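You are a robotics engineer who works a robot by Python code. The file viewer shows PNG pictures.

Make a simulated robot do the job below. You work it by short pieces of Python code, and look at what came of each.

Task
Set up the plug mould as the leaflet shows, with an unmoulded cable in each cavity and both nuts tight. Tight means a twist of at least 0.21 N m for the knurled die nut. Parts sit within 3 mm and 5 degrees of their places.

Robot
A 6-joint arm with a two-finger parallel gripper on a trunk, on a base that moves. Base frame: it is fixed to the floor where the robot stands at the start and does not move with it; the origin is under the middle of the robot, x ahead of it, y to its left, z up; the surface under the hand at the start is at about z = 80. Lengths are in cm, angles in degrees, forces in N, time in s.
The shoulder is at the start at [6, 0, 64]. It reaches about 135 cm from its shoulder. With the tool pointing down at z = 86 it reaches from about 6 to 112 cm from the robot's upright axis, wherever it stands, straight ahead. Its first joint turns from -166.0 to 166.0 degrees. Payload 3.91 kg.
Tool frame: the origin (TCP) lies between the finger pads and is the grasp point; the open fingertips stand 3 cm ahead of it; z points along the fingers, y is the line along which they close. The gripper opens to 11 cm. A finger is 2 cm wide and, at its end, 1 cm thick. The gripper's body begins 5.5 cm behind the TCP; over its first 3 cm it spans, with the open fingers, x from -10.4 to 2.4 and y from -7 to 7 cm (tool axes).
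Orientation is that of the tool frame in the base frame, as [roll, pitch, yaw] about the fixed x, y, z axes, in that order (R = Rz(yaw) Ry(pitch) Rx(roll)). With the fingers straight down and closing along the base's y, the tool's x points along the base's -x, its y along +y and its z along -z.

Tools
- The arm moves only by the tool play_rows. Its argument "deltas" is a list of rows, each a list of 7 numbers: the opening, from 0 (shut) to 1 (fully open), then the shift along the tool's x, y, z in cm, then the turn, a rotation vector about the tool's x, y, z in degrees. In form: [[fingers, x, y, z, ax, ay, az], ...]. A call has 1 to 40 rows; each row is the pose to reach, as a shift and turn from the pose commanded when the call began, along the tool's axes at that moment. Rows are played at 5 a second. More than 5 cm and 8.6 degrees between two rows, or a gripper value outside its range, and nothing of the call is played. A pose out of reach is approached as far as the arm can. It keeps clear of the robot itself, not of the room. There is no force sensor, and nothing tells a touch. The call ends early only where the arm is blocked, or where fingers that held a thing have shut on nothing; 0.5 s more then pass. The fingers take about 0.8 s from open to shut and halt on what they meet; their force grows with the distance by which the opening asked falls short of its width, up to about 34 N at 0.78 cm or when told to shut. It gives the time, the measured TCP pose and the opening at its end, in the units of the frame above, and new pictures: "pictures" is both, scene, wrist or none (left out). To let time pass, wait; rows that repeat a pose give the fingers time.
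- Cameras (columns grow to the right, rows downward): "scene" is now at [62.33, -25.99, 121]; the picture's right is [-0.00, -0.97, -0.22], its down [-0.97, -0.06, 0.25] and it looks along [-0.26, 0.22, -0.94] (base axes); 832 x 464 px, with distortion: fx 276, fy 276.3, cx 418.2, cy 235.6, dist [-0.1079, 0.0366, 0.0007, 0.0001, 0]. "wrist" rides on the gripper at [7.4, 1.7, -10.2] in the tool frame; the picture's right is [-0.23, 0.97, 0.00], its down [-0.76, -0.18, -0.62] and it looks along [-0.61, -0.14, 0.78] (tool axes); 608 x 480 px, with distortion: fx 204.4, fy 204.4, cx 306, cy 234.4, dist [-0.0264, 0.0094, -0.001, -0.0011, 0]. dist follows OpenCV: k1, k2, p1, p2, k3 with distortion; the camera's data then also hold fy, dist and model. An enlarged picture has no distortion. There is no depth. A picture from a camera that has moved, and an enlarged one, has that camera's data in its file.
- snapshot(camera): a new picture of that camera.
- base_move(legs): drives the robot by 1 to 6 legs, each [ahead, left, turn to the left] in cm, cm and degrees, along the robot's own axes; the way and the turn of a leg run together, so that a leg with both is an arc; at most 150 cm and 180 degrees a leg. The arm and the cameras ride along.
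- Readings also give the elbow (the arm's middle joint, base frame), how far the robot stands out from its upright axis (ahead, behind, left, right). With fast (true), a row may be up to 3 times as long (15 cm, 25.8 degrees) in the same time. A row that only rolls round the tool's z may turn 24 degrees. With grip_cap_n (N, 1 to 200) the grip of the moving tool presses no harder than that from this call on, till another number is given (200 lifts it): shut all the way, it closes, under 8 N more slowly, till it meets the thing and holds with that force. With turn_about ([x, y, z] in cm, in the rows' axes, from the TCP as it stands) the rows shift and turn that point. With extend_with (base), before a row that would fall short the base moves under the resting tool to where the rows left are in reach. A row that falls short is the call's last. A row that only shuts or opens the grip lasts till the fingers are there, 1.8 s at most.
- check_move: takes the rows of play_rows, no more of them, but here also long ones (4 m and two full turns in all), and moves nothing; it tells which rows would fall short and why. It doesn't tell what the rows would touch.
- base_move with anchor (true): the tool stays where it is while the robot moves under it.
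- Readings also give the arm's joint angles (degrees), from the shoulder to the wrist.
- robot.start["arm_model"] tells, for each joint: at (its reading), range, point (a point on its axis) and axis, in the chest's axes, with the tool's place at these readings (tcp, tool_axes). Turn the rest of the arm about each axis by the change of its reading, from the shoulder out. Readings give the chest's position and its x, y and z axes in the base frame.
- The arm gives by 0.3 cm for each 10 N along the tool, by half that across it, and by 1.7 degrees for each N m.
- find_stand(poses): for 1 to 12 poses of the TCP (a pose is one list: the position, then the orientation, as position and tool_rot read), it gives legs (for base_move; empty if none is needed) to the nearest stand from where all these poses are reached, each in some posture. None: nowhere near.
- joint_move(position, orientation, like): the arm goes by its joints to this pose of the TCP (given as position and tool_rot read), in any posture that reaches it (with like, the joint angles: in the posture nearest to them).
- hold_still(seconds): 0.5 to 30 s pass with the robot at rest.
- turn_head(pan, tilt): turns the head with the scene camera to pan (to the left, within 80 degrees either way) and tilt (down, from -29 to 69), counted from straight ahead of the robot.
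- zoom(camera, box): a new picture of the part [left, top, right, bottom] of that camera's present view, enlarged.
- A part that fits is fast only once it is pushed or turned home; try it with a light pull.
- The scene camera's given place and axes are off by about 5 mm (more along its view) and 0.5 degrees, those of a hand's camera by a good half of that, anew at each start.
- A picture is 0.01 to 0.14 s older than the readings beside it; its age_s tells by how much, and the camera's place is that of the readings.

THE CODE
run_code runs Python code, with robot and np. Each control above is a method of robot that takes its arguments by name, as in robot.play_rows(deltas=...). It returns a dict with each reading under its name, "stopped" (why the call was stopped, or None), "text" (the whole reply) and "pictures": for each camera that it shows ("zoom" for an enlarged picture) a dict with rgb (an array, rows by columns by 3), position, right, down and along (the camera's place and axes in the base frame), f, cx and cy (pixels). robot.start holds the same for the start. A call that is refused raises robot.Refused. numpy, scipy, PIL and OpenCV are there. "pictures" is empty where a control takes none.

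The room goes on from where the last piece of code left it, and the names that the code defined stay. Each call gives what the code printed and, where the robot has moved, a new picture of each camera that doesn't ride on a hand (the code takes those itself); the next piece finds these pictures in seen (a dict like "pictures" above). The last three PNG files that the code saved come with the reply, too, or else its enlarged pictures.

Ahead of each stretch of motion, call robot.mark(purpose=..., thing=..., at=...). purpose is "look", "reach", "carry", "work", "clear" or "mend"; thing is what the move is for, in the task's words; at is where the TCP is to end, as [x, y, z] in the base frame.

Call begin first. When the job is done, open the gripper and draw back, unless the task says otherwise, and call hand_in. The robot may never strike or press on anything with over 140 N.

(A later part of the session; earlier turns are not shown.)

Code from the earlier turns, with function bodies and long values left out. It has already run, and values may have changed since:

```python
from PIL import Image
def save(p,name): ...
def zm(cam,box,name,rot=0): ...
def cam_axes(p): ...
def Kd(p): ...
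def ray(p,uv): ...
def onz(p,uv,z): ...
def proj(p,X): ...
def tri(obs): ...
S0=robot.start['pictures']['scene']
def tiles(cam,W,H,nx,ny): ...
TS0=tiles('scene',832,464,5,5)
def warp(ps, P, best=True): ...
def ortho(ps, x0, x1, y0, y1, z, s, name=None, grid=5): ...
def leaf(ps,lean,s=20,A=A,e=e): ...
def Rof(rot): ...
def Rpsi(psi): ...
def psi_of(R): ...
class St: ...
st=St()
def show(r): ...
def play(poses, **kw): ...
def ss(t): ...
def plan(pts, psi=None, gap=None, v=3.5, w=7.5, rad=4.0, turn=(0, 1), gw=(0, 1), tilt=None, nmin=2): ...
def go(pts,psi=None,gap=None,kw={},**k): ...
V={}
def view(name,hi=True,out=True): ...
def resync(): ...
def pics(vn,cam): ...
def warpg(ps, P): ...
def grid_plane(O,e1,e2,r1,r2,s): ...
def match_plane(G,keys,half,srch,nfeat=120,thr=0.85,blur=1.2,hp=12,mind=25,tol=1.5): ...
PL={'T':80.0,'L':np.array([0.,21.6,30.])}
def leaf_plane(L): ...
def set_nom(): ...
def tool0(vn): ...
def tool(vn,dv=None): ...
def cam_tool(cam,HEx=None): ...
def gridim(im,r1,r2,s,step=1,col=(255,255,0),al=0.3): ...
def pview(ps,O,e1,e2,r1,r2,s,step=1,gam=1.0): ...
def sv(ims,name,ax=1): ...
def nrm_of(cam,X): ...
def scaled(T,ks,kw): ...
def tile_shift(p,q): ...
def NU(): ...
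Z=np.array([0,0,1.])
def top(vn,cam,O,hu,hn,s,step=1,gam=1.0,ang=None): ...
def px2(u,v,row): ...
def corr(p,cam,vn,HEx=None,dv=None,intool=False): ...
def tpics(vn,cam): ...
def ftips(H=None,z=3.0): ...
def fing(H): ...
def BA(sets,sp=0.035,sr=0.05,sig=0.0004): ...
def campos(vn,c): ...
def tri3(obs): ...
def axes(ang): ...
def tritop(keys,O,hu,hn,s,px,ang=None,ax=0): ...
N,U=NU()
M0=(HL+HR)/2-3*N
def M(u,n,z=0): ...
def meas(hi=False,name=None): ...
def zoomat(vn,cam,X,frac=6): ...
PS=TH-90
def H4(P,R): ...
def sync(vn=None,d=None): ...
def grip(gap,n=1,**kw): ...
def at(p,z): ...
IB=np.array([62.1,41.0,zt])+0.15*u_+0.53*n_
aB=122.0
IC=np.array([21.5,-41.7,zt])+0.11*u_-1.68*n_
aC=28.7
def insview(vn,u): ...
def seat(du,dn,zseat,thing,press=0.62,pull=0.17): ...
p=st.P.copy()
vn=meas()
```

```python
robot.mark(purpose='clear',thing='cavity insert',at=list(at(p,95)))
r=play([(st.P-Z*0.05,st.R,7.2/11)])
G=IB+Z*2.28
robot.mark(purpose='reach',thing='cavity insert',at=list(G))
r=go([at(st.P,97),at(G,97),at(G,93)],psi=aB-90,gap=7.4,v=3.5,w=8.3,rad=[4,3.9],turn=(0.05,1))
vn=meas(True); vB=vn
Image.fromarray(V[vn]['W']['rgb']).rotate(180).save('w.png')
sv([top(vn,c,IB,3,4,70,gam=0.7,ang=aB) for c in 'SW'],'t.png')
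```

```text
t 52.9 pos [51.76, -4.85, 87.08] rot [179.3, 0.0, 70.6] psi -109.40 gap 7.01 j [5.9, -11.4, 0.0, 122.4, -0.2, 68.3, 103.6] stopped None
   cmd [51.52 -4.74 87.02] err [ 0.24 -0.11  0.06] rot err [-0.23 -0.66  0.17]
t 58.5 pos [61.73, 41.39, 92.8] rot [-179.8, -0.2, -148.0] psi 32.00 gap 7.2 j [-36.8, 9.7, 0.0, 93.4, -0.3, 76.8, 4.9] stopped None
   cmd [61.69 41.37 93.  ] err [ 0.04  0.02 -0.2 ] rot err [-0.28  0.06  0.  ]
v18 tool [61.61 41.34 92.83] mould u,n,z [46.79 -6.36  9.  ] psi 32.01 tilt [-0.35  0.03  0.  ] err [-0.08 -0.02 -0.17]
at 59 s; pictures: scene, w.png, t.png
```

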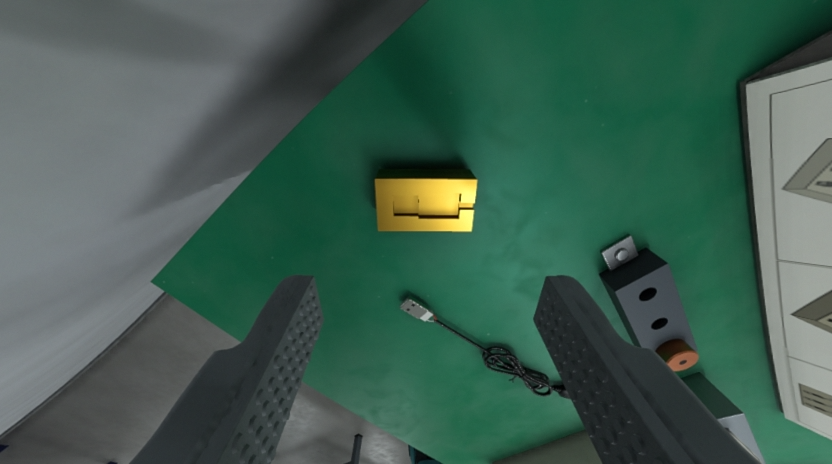

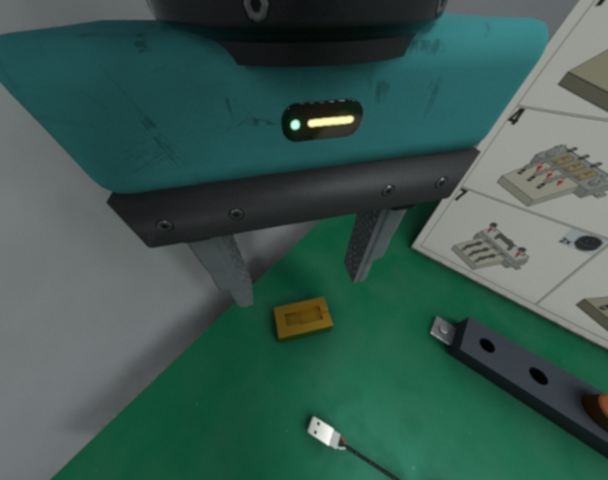

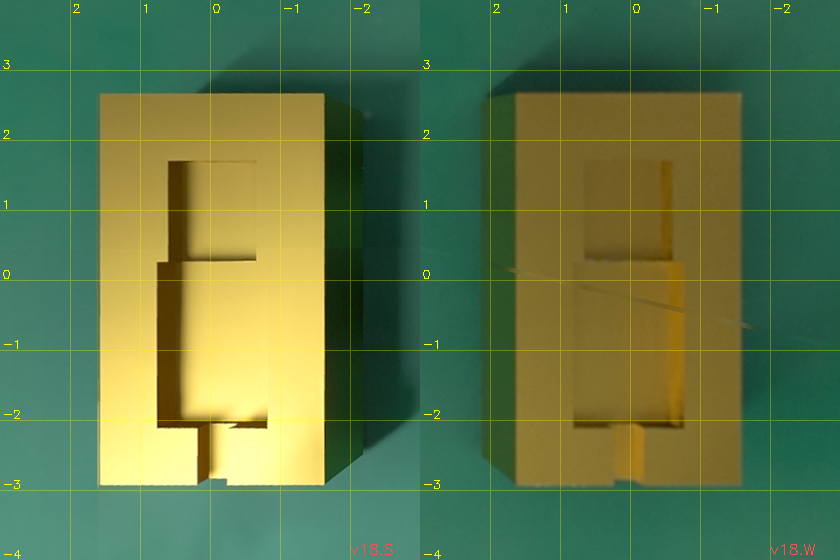

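```python
def UNZ(X): X=np.atleast_2d(X)-M0; return np.c_[X@U,X@N,X[:,2]]
pS=pics(vB,'S')[0]
print('table corner/edge',UNZ(onz(pS,[[152,282],[425,2]],79.83)))
print('cam',UNZ(pS['position']))
for z in (0,8): print(z,UNZ(onz(pS,[[166,294],[3,440],[163,292],[0,435]],z)),'\n',UNZ(onz(pics('a','S')[0],proj(pics('a','S')[0],[[25,15,80],[20,16.8,80]]),z)))
zm('scene',[0,250,240,464],'z1.png')
_=ortho(pics(vB,'W'),50,105,5,65,79.83,14,'o1.png')
_=ortho([S0]+TS0,10,35,5,35,80,30,'o2.png',1)
```

```text
table corner/edge [[ 54.56 -28.03  -4.  ]
 [ 54.74  -0.03  -4.  ]]
cam [[51.94 -2.96 12.75]]
0 [[  59.19 -149.26  -83.83]
 [  57.18 -339.49  -83.83]
 [  60.74 -149.25  -83.83]
 [  60.45 -333.63  -83.83]] 
 [[  65.15 -124.04  -83.83]
 [  65.21 -139.68  -83.83]]
8 [[  58.59 -137.14  -75.83]
 [  56.75 -311.61  -75.83]
 [  60.01 -137.13  -75.83]
 [  59.75 -306.24  -75.83]] 
 [[  59.61 -114.84  -75.83]
 [  59.66 -129.44  -75.83]]
at 59 s; pictures: z1.png, o1.png, o2.png
```

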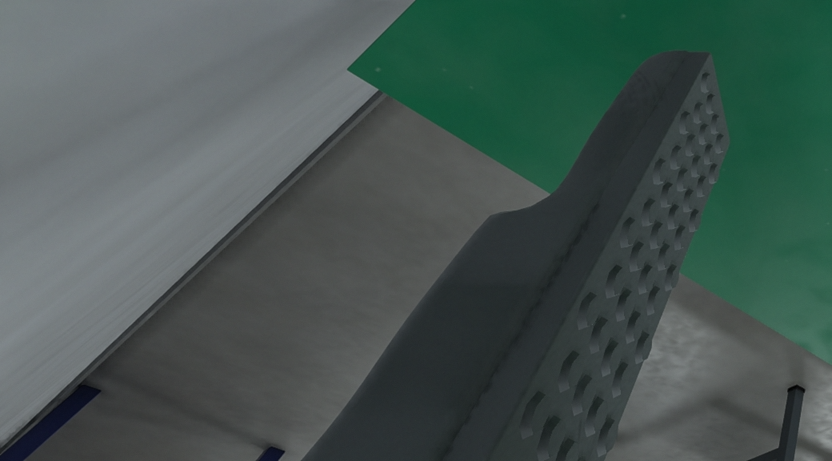

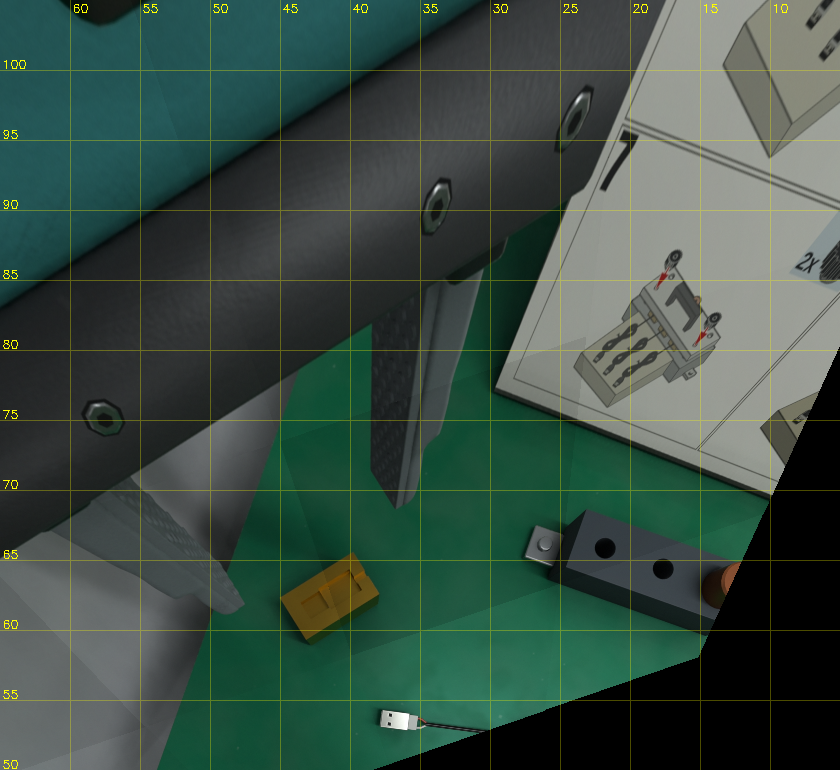

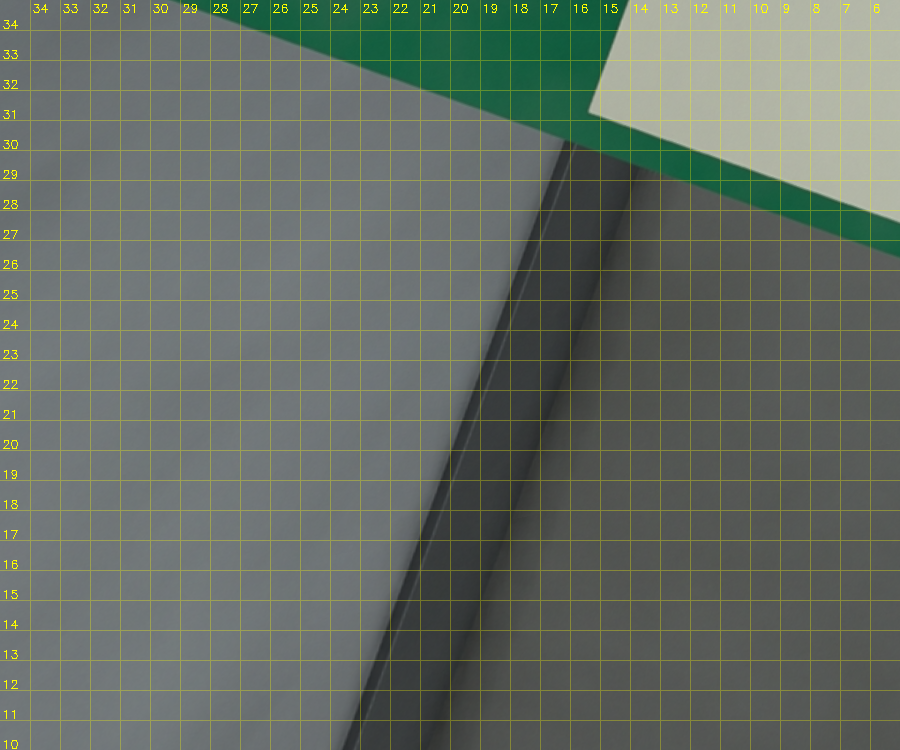

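```python
robot.mark(purpose='look',thing='second knurled die nut',at=list(st.P))
r=robot.turn_head(pan=-20,tilt=-25); S2=r['pictures']['scene']; print(S2['position'])
TS2=tiles('scene',832,464,4,4)
_=ortho([S2]+TS2,55,110,0,65,79.83,14,'o1.png')
```

```text
[75.4  47.04 98.89]
at 60 s; pictures: scene, o1.png
```

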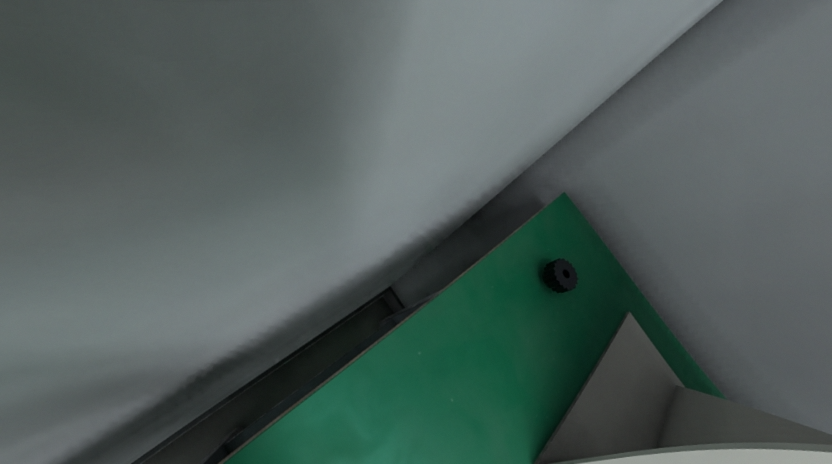

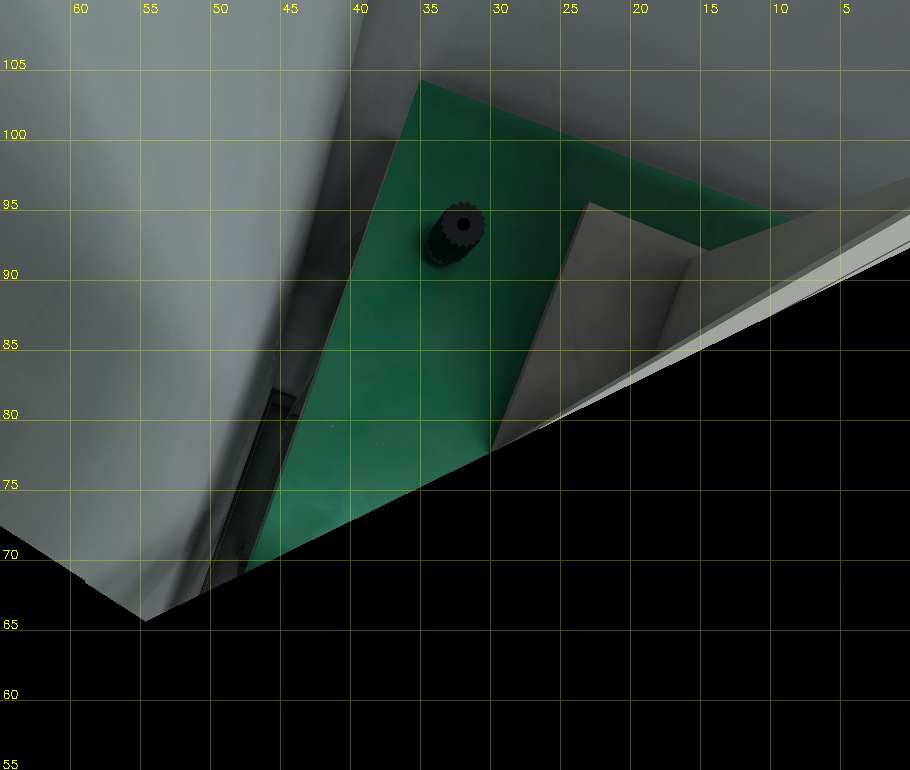

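```python
zN2=robot.zoom(camera='scene',box=[490,236,630,314])['pictures']['zoom']
r=robot.turn_head(pan=0,tilt=28); st.last=r
n_,u_=axes(aB); IB2=IB-0.13*n_
G=IB2+Z*2.2+np.array([0.05,0.02,0.17])
robot.mark(purpose='reach',thing='cavity insert',at=list(G))
r=go([G],v=2.5)
vn=meas(); P,R=tool(vn); q=R.T@(IB2-P); print(q)
if abs(q[0])<0.3 and abs(q[1])<0.3 and 2.08<q[2]<2.35:
    r=grip(0)
    tgt=M(5.2,-0.4,0.5+4.4)
    robot.mark(purpose='carry',thing='cavity insert',at=list(tgt-Z*1.7))
    r=go([at(st.P,96),at(tgt,96),tgt],psi=PS,v=3.5,w=8.3,rad=[5,3],turn=(0.12,0.92))
    vn=meas(True); insview(vn,5.2)
    sv([pview(tpics(v_,'S'),[0,0,3],[0,1,0],[1,0,0],(5,-5),(-1.6,0),110,gam=0.7,step=0.5) for v_ in ('v13',vn)],'t2.png',0)
```

```text
t 63.4 pos [61.77, 41.24, 84.43] rot [-179.8, -0.2, -148.0] psi 32.00 gap 7.2 j [-36.6, 11.7, 0.0, 100.1, -0.3, 68.2, 4.7] stopped None
   cmd [61.81 41.28 84.4 ] err [-0.04 -0.04  0.03] rot err [-0.28  0.06  0.  ]
v19 tool [61.77 41.24 84.36] mould u,n,z [46.74 -6.17  0.53] psi 31.99 tilt [-0.35  0.09  0.  ] err [-0.04 -0.04 -0.03]
[-0.01  0.04  2.34]
t 64.4 pos [61.76, 41.23, 84.41] rot [-179.8, -0.1, -148.0] psi 32.00 gap 5.64 j [-36.6, 11.6, 0.0, 100.2, -0.4, 68.1, 4.8] stopped None
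   cmd [61.81 41.28 84.4 ] err [-0.05 -0.05  0.01] rot err [-0.22 -0.02  0.  ]
t 70.4 pos [53.35, 0.17, 88.66] rot [179.7, 0.1, 70.5] psi -109.50 gap 5.64 j [-0.3, -10.4, 0.0, 119.7, 0.0, 70.4, 109.8] stopped None
   cmd [53.29  0.16 88.73] err [ 0.06  0.01 -0.07] rot err [-0.19 -0.25  0.07]
v20 tool [53.36  0.17 88.73] mould u,n,z [ 5.23 -0.34  4.9 ] psi -109.54 tilt [-0.   -0.24 -0.  ] err [ 0.07  0.01 -0.  ]
at 70 s; pictures: scene, t.png, t2.png
```

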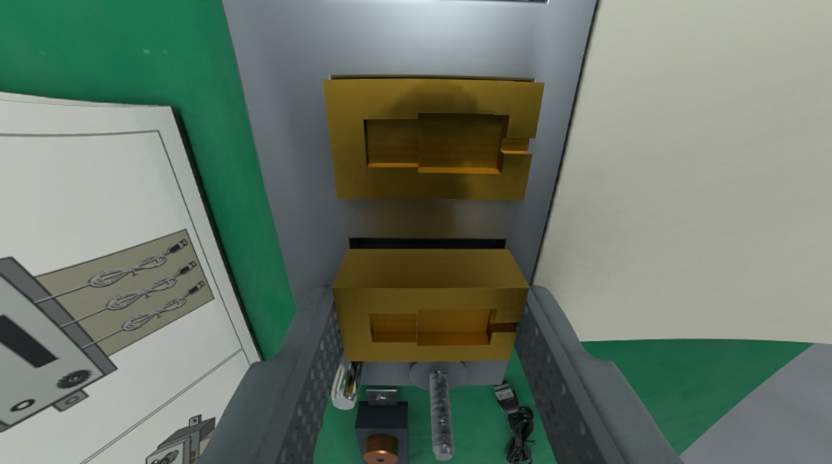

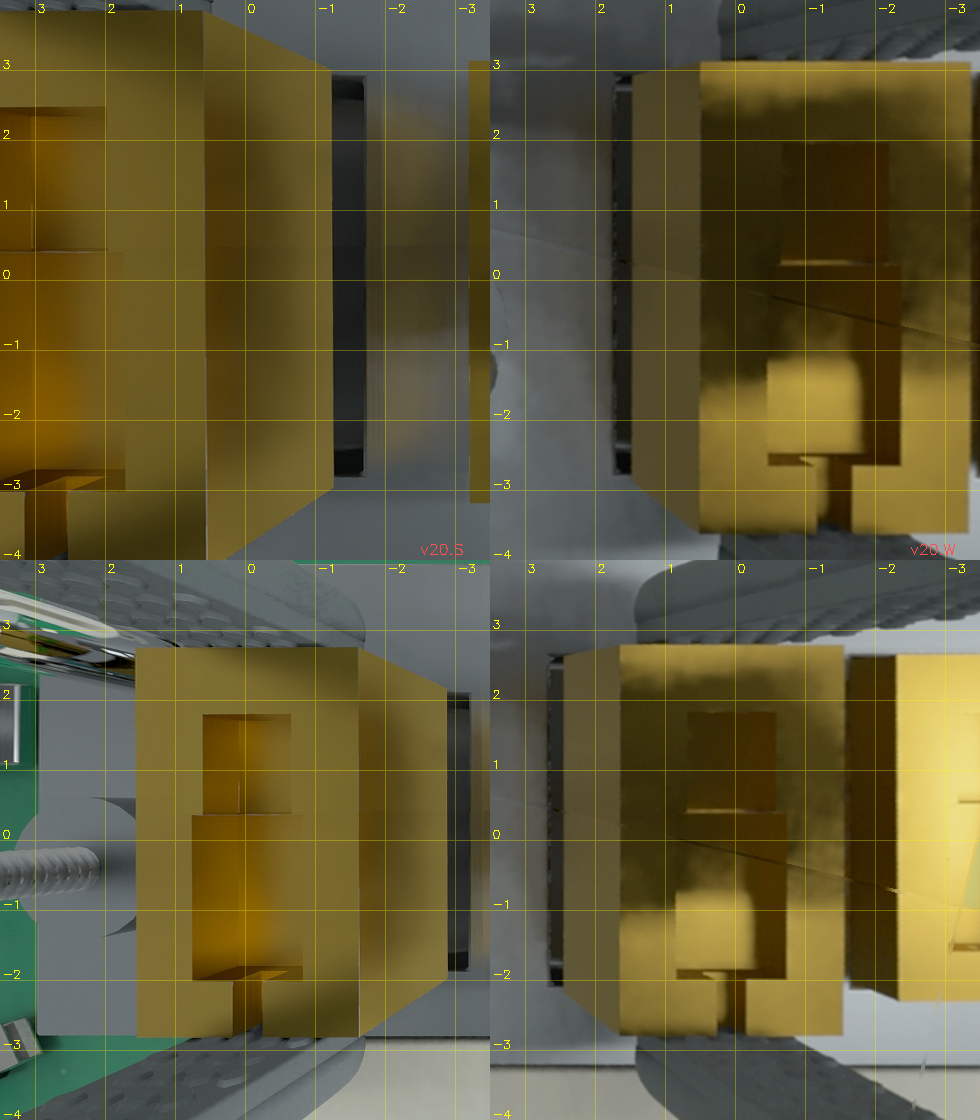

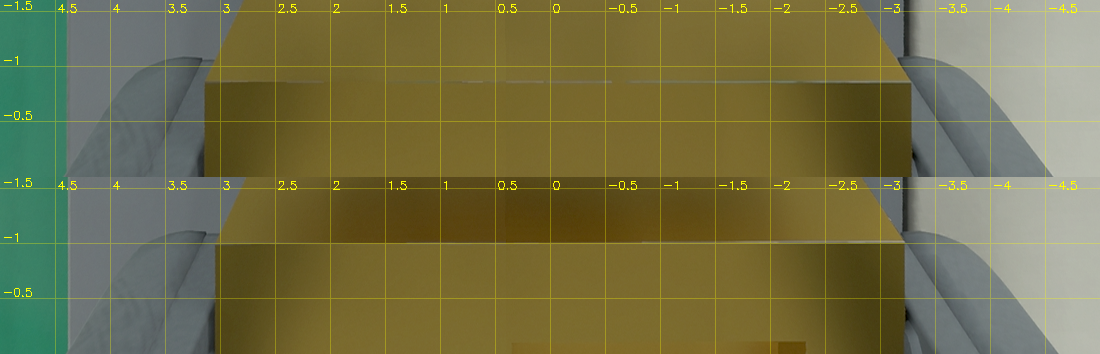

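```python
def seat(du,dn,zseat,thing,press=0.95,pull=0.1,look=None):
    ez=tool(st.vn)[0][2]-st.P[2]
    p=st.P+du*U+dn*N
    r=go([p-Z*0.25,at(p,zseat-press-ez)],v=0.55,rad=0.1)
    vn=meas(); z=tool(vn)[0][2]; print('above seat by',z-zseat); vs=[vn]
    if look is not None: zoomat(vn,'S',look,3); zoomat(vn,'W',look,4)
    if z<zseat+0.15 and pull and not r['stopped']:
        robot.mark(purpose='work',thing=thing,at=list(at(p,z)))
        r=go([at(p,z+pull-ez)],v=0.5); vn=meas(); print('rose by',tool(vn)[0][2]-z); vs.append(vn)
        if look is not None: zoomat(vn,'S',look,3); zoomat(vn,'W',look,4)
    return vs
vs=seat(-0.03,0,87.125,'cavity insert',look=M(5.2,-0.4,1))
sv([pview(tpics(v_,'S'),[-1.58,0,0],[0,1,0],[0,0,1],(3.5,-3.5),(1.8,4),150,step=0.5,gam=0.7) for v_ in vs],'t.png',0)
k=[('b','S'),('b','W'),('a','S')]
sv([top(v_,c,M(0,-14,0.6),11,11,22) for v_,c in k],'t2.png')
```

```text
t 72.2 pos [53.28, 0.22, 87.0] rot [179.8, 0.0, 70.4] psi -109.60 gap 5.55 j [-0.1, -9.8, 0.0, 121.0, 0.1, 68.6, 109.7] stopped None
   cmd [53.28  0.14 86.18] err [-0.    0.08  0.82] rot err [-0.07 -0.19 -0.03]
v21 tool [53.32  0.16 87.06] mould u,n,z [ 5.21 -0.37  3.23] psi -109.57 tilt [ 0.12 -0.18 -0.  ] err [0.04 0.02 0.88]
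above seat by -0.0678832782915606
t 72.9 pos [53.27, 0.19, 87.0] rot [179.8, 0.0, 70.5] psi -109.50 gap 5.6 j [-0.1, -9.9, 0.0, 121.1, 0.1, 68.6, 109.6] stopped None
   cmd [53.28  0.14 87.16] err [-0.01  0.05 -0.16] rot err [-0.07 -0.19  0.07]
v22 tool [53.31  0.12 87.06] mould u,n,z [ 5.17 -0.37  3.23] psi -109.51 tilt [ 0.09 -0.19 -0.  ] err [ 0.03 -0.01 -0.1 ]
rose by 0.003372381886833864
at 73 s; pictures: scene, t.png, t2.png
```

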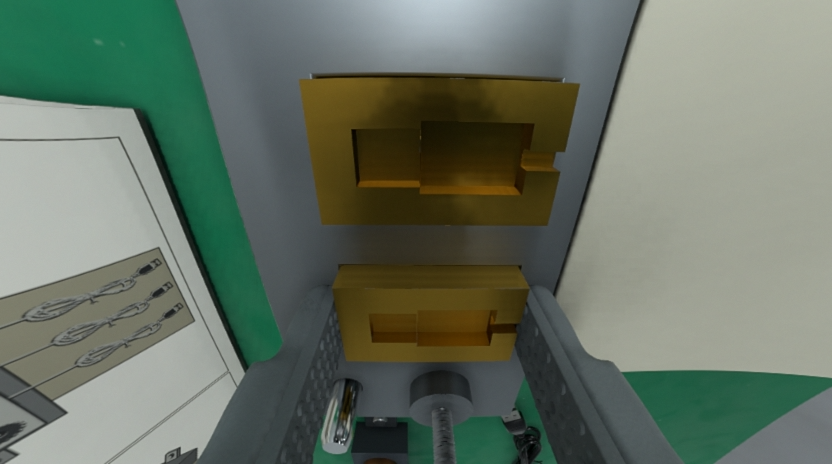

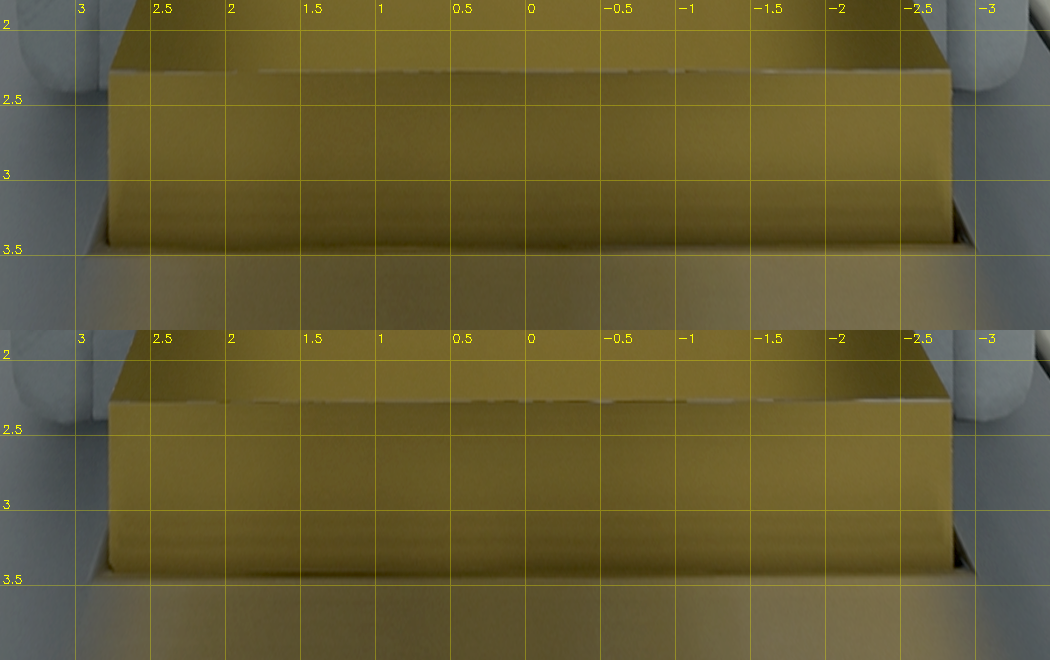

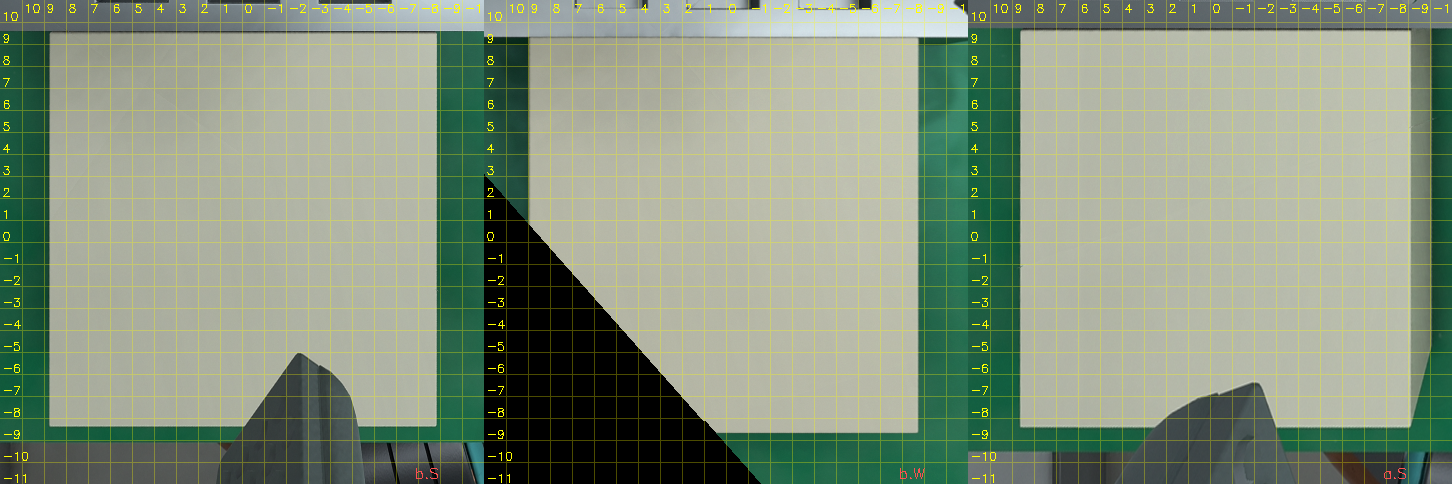

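```python
tritop(k,M(0,-14,0.6),11,11,22,[(436.5,426),(918,432),(1411,427)],ax=1)
tritop(k,M(0,-14,0.6),11,11,22,[(50,33),(529,38),(1020.5,30)],ax=1)
robot.mark(purpose='clear',thing='cavity insert',at=list(at(st.P,95)))
r=play([(st.P-Z*0.08,st.R,6.1/11)])
G=IC+Z*2.25
robot.mark(purpose='reach',thing='cavity insert',at=list(G))
r=go([at(st.P,96),at(G,96),G+Z*2],psi=aC-90,gap=7.4,v=3.8,rad=[5,6],gw=(0.1,0.4),turn=(0.15,0.85))
vn=meas(True); vC=vn
P,R=tool(vn); print(R.T@(IC-P))
sv([top(vn,c,IC,3,4,80,gam=0.7,ang=aC) for c in 'SW'],'t.png')
```

```text
X [27.34 -5.67 83.94] u,n -8.99 -8.90 res [0.01 0.01 0.02]
X [50.54  5.17 83.89] u,n 9.00 9.33 res [0.01 0.   0.03]
t 73.5 pos [53.25, 0.07, 87.1] rot [179.7, 0.0, 70.5] psi -109.50 gap 6.11 j [-0.2, -10.0, 0.0, 121.1, 0.0, 68.6, 109.7] stopped None
   cmd [53.28  0.14 87.08] err [-0.03 -0.07  0.02] rot err [-0.1  -0.28  0.07]
t 78.2 pos [20.18, -42.47, 86.14] rot [179.9, 0.1, 118.9] psi -61.10 gap 7.29 j [71.8, -12.1, 0.0, 124.0, 0.2, 67.9, -10.9] stopped None
   cmd [ 19.97 -42.39  86.28] err [ 0.21 -0.08 -0.14] rot err [-0.04 -0.14  0.2 ]
v23 tool [ 20.09 -42.47  86.17] mould u,n,z [-46.1  -17.4    2.34] psi -61.06 tilt [ 0.05 -0.12  0.  ] err [ 0.13 -0.08 -0.11]
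[ 0.14 -0.08  4.14]
at 78 s; pictures: scene, t.png
```

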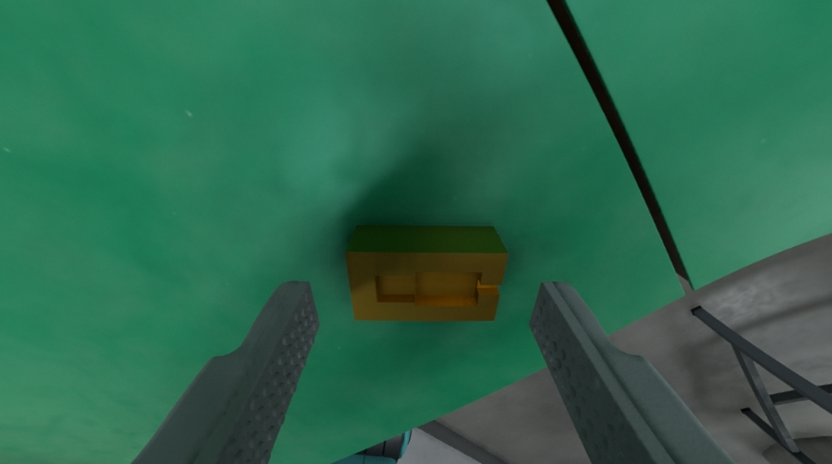

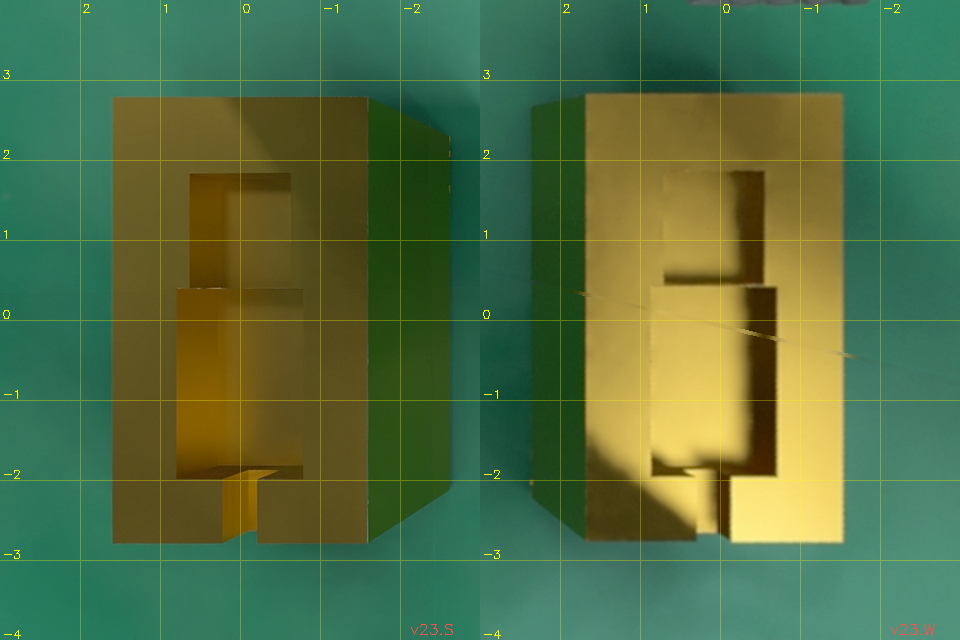

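```python
n_,u_=axes(aC)
r=go([G+np.array([-0.12,0.08,0.05])+0.05*u_],gap=6.8,v=1.2)
r=grip(0)
tgt=M(-5.2,-0.4,0.5+4.4)
robot.mark(purpose='carry',thing='cavity insert',at=list(tgt-Z*1.7))
r=go([at(st.P,96),at(tgt,96),tgt],psi=PS,v=3.5,rad=[5,3],turn=(0.12,0.85))
vn=meas(True); insview(vn,-5.2)
```

```text
t 79.0 pos [19.91, -42.44, 84.17] rot [179.9, 0.0, 118.9] psi -61.10 gap 6.79 j [72.0, -11.5, 0.0, 125.7, 0.1, 65.8, -11.0] stopped None
   cmd [ 19.82 -42.27  84.33] err [ 0.09 -0.17 -0.16] rot err [ 0.05 -0.09  0.2 ]
t 79.8 pos [19.93, -42.43, 84.15] rot [-180.0, 0.0, 119.0] psi -61.00 gap 5.59 j [72.0, -11.5, 0.0, 125.7, 0.1, 65.8, -11.0] stopped None
   cmd [ 19.82 -42.27  84.33] err [ 0.11 -0.16 -0.18] rot err [-0.   0.   0.3]
t 84.4 pos [49.74, -9.66, 88.66] rot [179.9, -0.1, 70.6] psi -109.40 gap 5.59 j [12.5, -12.8, 0.0, 121.8, 0.0, 70.7, 97.0] stopped None
   cmd [49.81 -9.63 88.73] err [-0.07 -0.03 -0.07] rot err [ 0.06 -0.13  0.17]
v24 tool [49.82 -9.69 88.66] mould u,n,z [-5.24 -0.37  4.83] psi -109.47 tilt [ 0.09 -0.13 -0.  ] err [ 0.01 -0.05 -0.07]
at 84 s; pictures: scene, t.png
```

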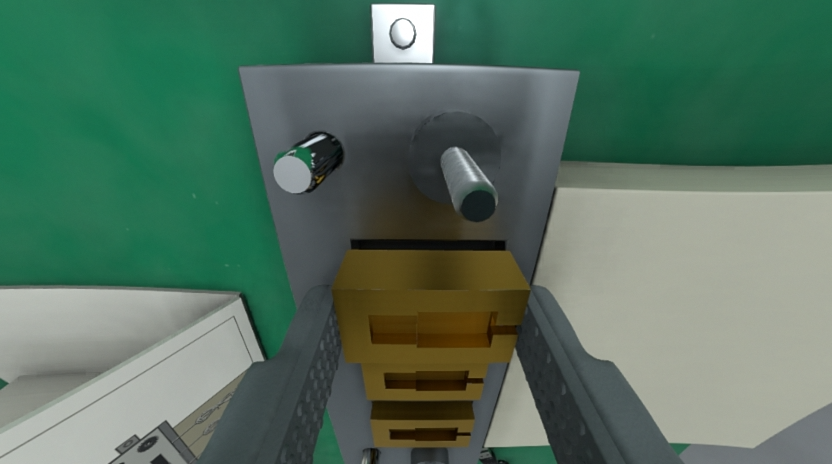

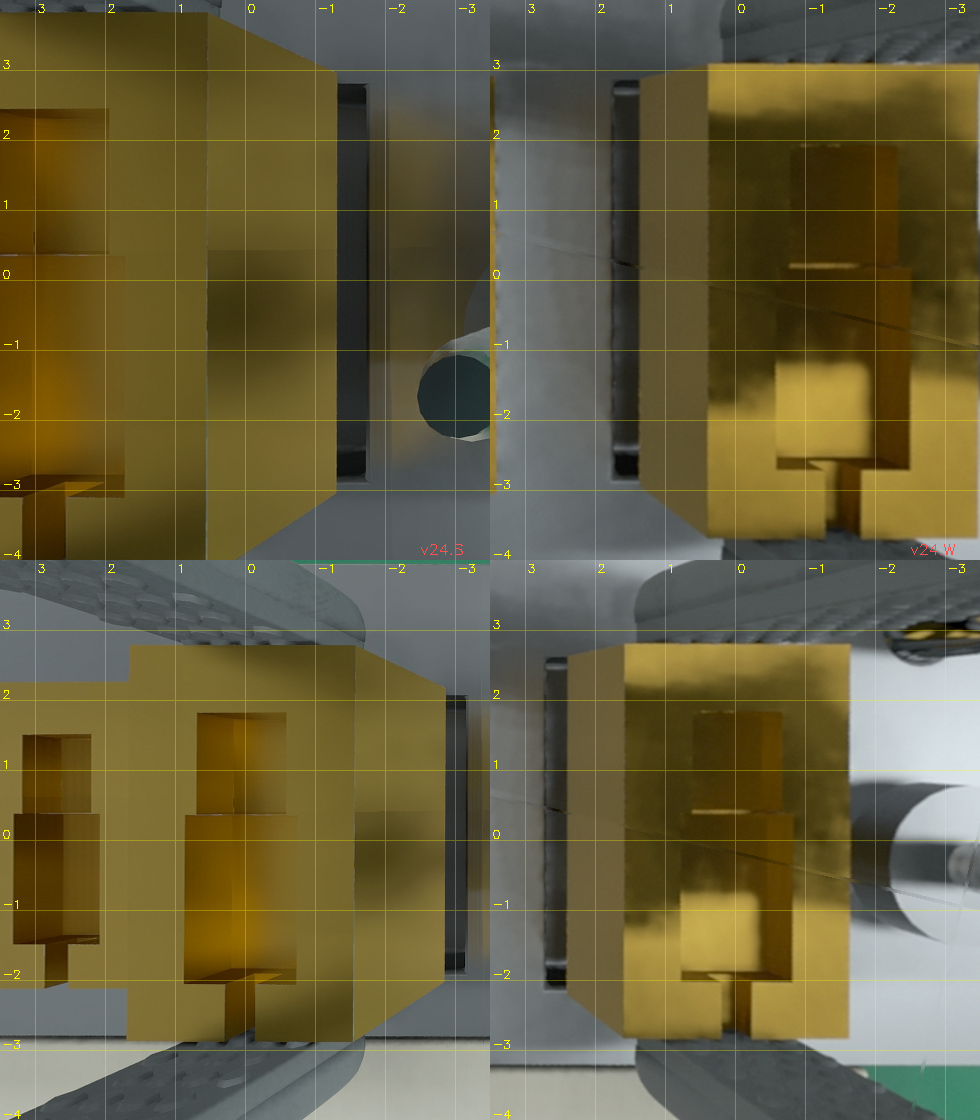

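```python
vs=seat(0.03,-0.04,87.0,'cavity insert',look=M(-5.2,-0.4,1))
sv([pview(tpics(v_,'S'),[-1.58,0,0],[0,1,0],[0,0,1],(3.5,-3.5),(1.8,4),150,step=0.5,gam=0.7) for v_ in vs],'t.png',0)
kc=[('c','W'),('v1','S'),('v1','W'),('v3','S')]
Oc=np.array([52.8,25.7,80.2])
sv([top(v_,c,Oc,13,2.5,58,gam=0.6,ang=-5) for v_,c in kc],'t2.png',0)
```

```text
t 86.1 pos [49.87, -9.61, 86.99] rot [-180.0, -0.1, 70.6] psi -109.40 gap 5.59 j [12.4, -12.1, 0.0, 123.2, 0.0, 68.9, 97.0] stopped None
   cmd [49.78 -9.59 86.12] err [ 0.09 -0.02  0.87] rot err [ 0.09 -0.03  0.17]
v25 tool [49.88 -9.66 87.  ] mould u,n,z [-5.2  -0.32  3.17] psi -109.47 tilt [ 0.08 -0.05 -0.  ] err [ 0.1  -0.07  0.88]
above seat by -0.004585252352626412
t 87.4 pos [49.93, -9.63, 86.99] rot [179.9, -0.1, 70.6] psi -109.40 gap 5.59 j [12.4, -12.4, 0.0, 123.2, 0.0, 68.9, 97.0] stopped None
   cmd [49.78 -9.59 87.16] err [ 0.15 -0.04 -0.17] rot err [ 0.06 -0.13  0.17]
v26 tool [49.83 -9.63 87.06] mould u,n,z [-5.18 -0.38  3.23] psi -109.49 tilt [ 0.09 -0.13 -0.  ] err [ 0.05 -0.03 -0.1 ]
rose by 0.06902543431334607
at 87 s; pictures: scene, t.png, t2.png
```

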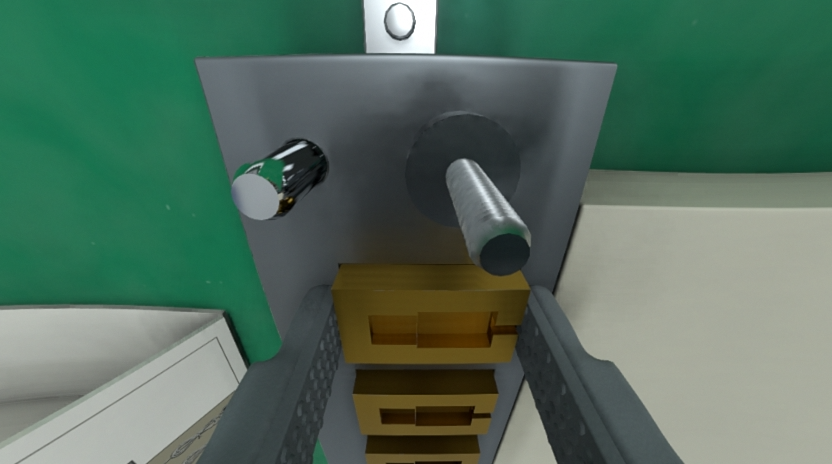

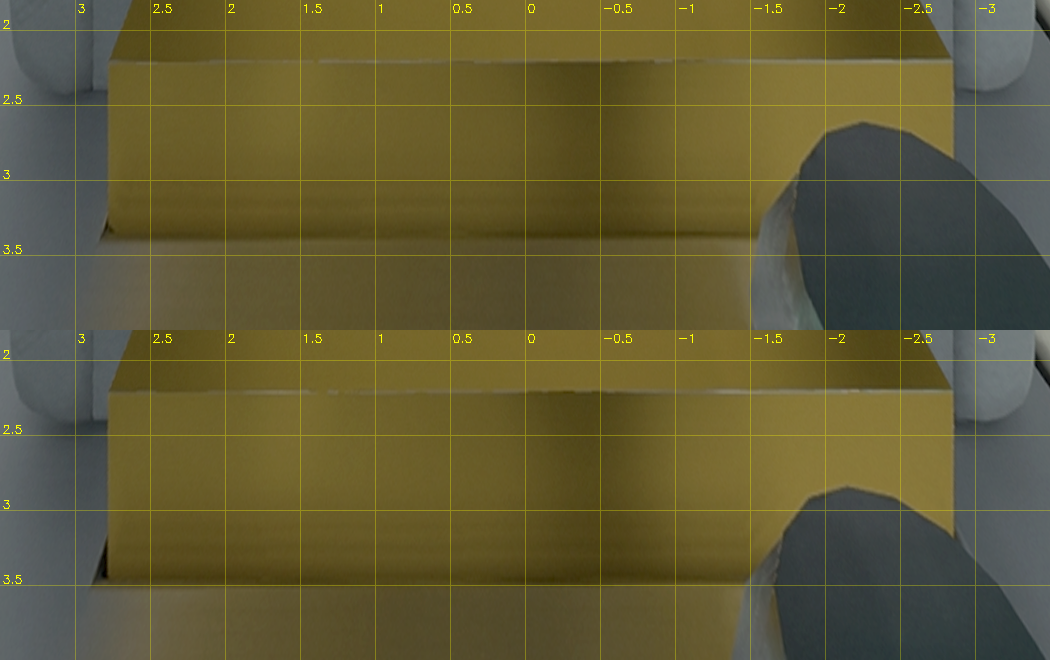

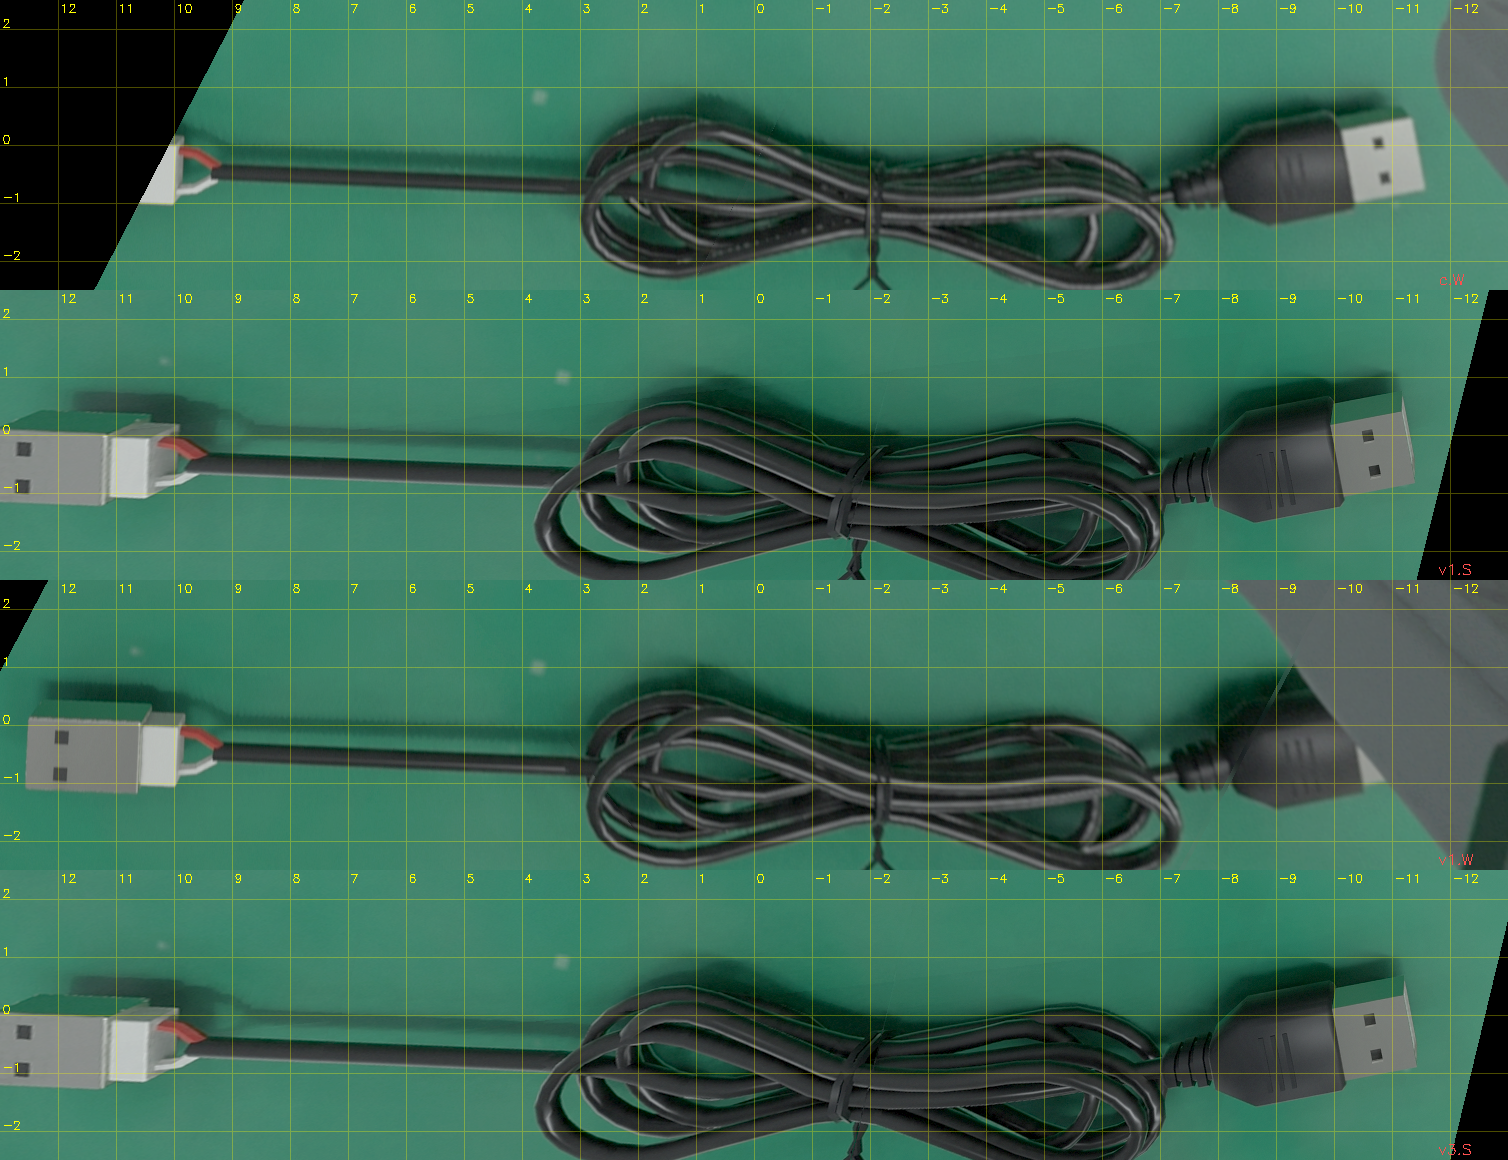

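```python
p=st.P.copy()
robot.mark(purpose='work',thing='cavity insert',at=list(at(p,87.0)))
r=go([at(p,88.6)],v=0.7)
r=go([at(p,86.0)],v=0.55)
vn=meas(); zoomat(vn,'S',M(-5.2,-0.4,1),3)
sv([pview(tpics(v_,'S'),[-1.58,0,0],[0,1,0],[0,0,1],(3.5,-3.5),(1.8,4),150,step=0.5,gam=0.7) for v_ in [vs[0],vn]],'t.png',0)
if tool(vn)[0][2]<87.1:
    robot.mark(purpose='clear',thing='cavity insert',at=list(at(p,95)))
    r=play([(at(p,86.6),st.R,0),(at(p,87.0),st.R,0),(at(p,87.03),st.R,6.1/11)])
def T_(px): return tritop(kc,Oc,13,2.5,58,px,-5)
print('holes');T_([(23,449),(61,737),(23,1032)]);T_([(22,486),(59,774),(22,1069)])
print('shell back top corner');T_([(104,505),(139,793),(104,1088)])
print('lead end');T_([(214,173),(190,462),(214,751),(190,1045)])
print('tie top');T_([(874,218),(838,520),(883,803),(838,1103)])
print('speck');T_([(540,97),(562,377),(538,667),(561,962)])
print('moulded hole');T_([(1378,143),(1368,435),(1370,1019)])
```

```text
t 88.6 pos [49.83, -9.59, 88.57] rot [179.9, -0.1, 70.6] psi -109.40 gap 5.59 j [12.4, -12.8, 0.0, 122.0, 0.0, 70.6, 97.1] stopped None
   cmd [49.78 -9.59 88.6 ] err [ 0.05  0.   -0.03] rot err [ 0.06 -0.13  0.17]
t 90.4 pos [49.87, -9.62, 86.96] rot [-179.9, 0.1, 70.6] psi -109.40 gap 5.58 j [12.4, -12.1, 0.0, 123.1, 0.0, 69.0, 97.1] stopped None
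   cmd [49.78 -9.59 86.  ] err [ 0.09 -0.03  0.96] rot err [-0.06  0.13  0.17]
v27 tool [49.84 -9.59 86.99] mould u,n,z [-5.15 -0.38  3.16] psi -109.47 tilt [0.06 0.06 0.  ] err [0.06 0.   0.99]
t 91.3 pos [49.84, -9.6, 86.96] rot [-179.9, 0.1, 70.6] psi -109.40 gap 6.12 j [12.4, -12.3, 0.0, 123.2, 0.0, 69.0, 97.2] stopped None
   cmd [49.78 -9.59 87.03] err [ 0.06 -0.01 -0.07] rot err [-0.06  0.13  0.17]
holes
X [53.94 37.35 80.66] u,n 11.71 0.12 res [0.02 0.02 0.04]
X [53.32 37.45 80.65] u,n 11.75 -0.50 res [0.02 0.02 0.04]
shell back top corner
X [52.88 36.14 80.64] u,n 10.40 -0.83 res [0.02 0.01 0.04]
lead end
X [53.36 34.87 80.51] u,n 9.19 -0.24 res [0.08 0.04 0.03 0.02]
tie top
X [51.84 23.71 80.97] u,n -2.07 -0.78 res [0.05 0.02 0.06 0.04]
speck
X [53.81 29.4  79.81] u,n 3.77 0.68 res [0.04 0.03 0.03 0.04]
moulded hole
X [52.09 15.09 80.52] u,n -10.63 0.22 res [0.03 0.04 0.03]
at 91 s; pictures: scene, t.png
```

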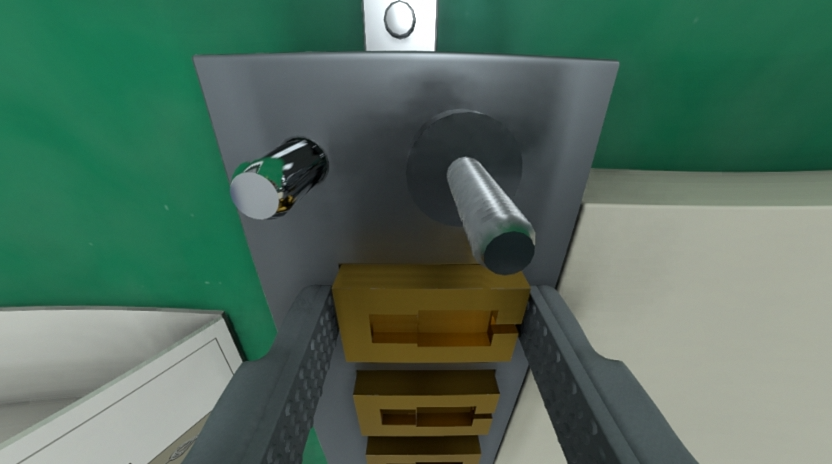

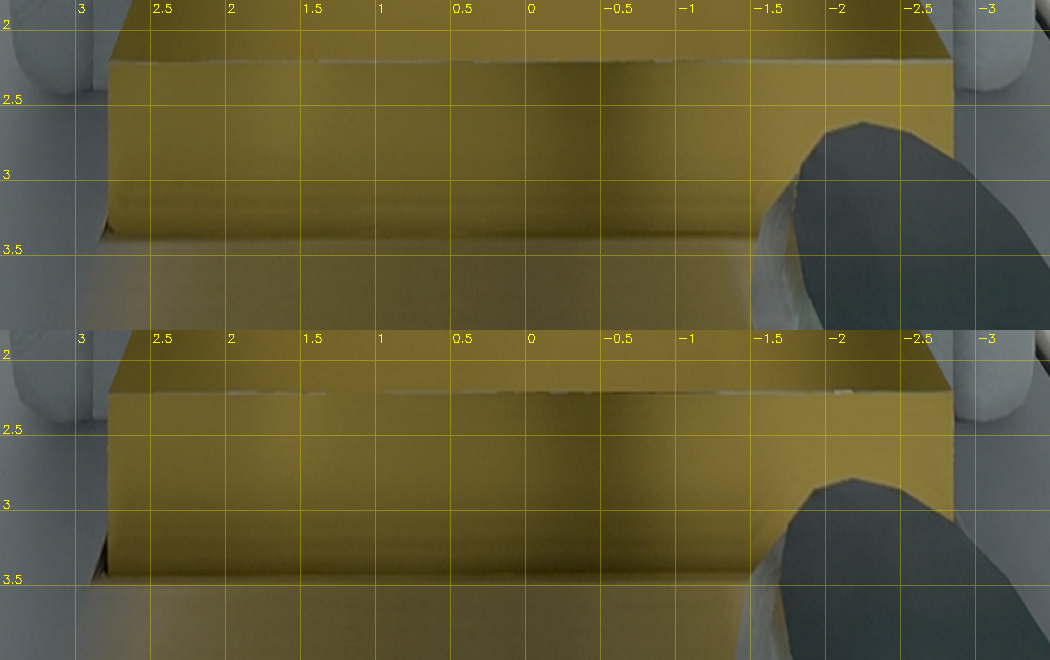

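```python
def dirv(a): return axes(a)[0]
ims=[top(v_,c,[53.3,33,80.6],7,1.5,100,gam=0.6,ang=82.7-90) for v_,c in [('v18','W'),('v1','W')]]
ims+=[top(v_,c,[67.7,-35,80.6],7,1.5,100,gam=0.6,ang=-113-90) for v_,c in [('a','S'),('a','W')]]
ims+=[top(v_,c,[48,-53.3,80.6],7,1.5,100,gam=0.6,ang=-14-90) for v_,c in [('a','S'),('a','W')]]
sv(ims,'t.png',0)
A_,e_,up_=leaf_plane(PL['L'])
sv([pview(pics('b','S'),A_,e_,up_,(14,0),(10,0),80,step=0)],'t2.png')
sv([pview(pics('v18','W'),A_,e_,up_,(42,28),(19,9),80,step=0)],'t3.png')
```

```text
at 91 s; pictures: t.png, t2.png, t3.png
```

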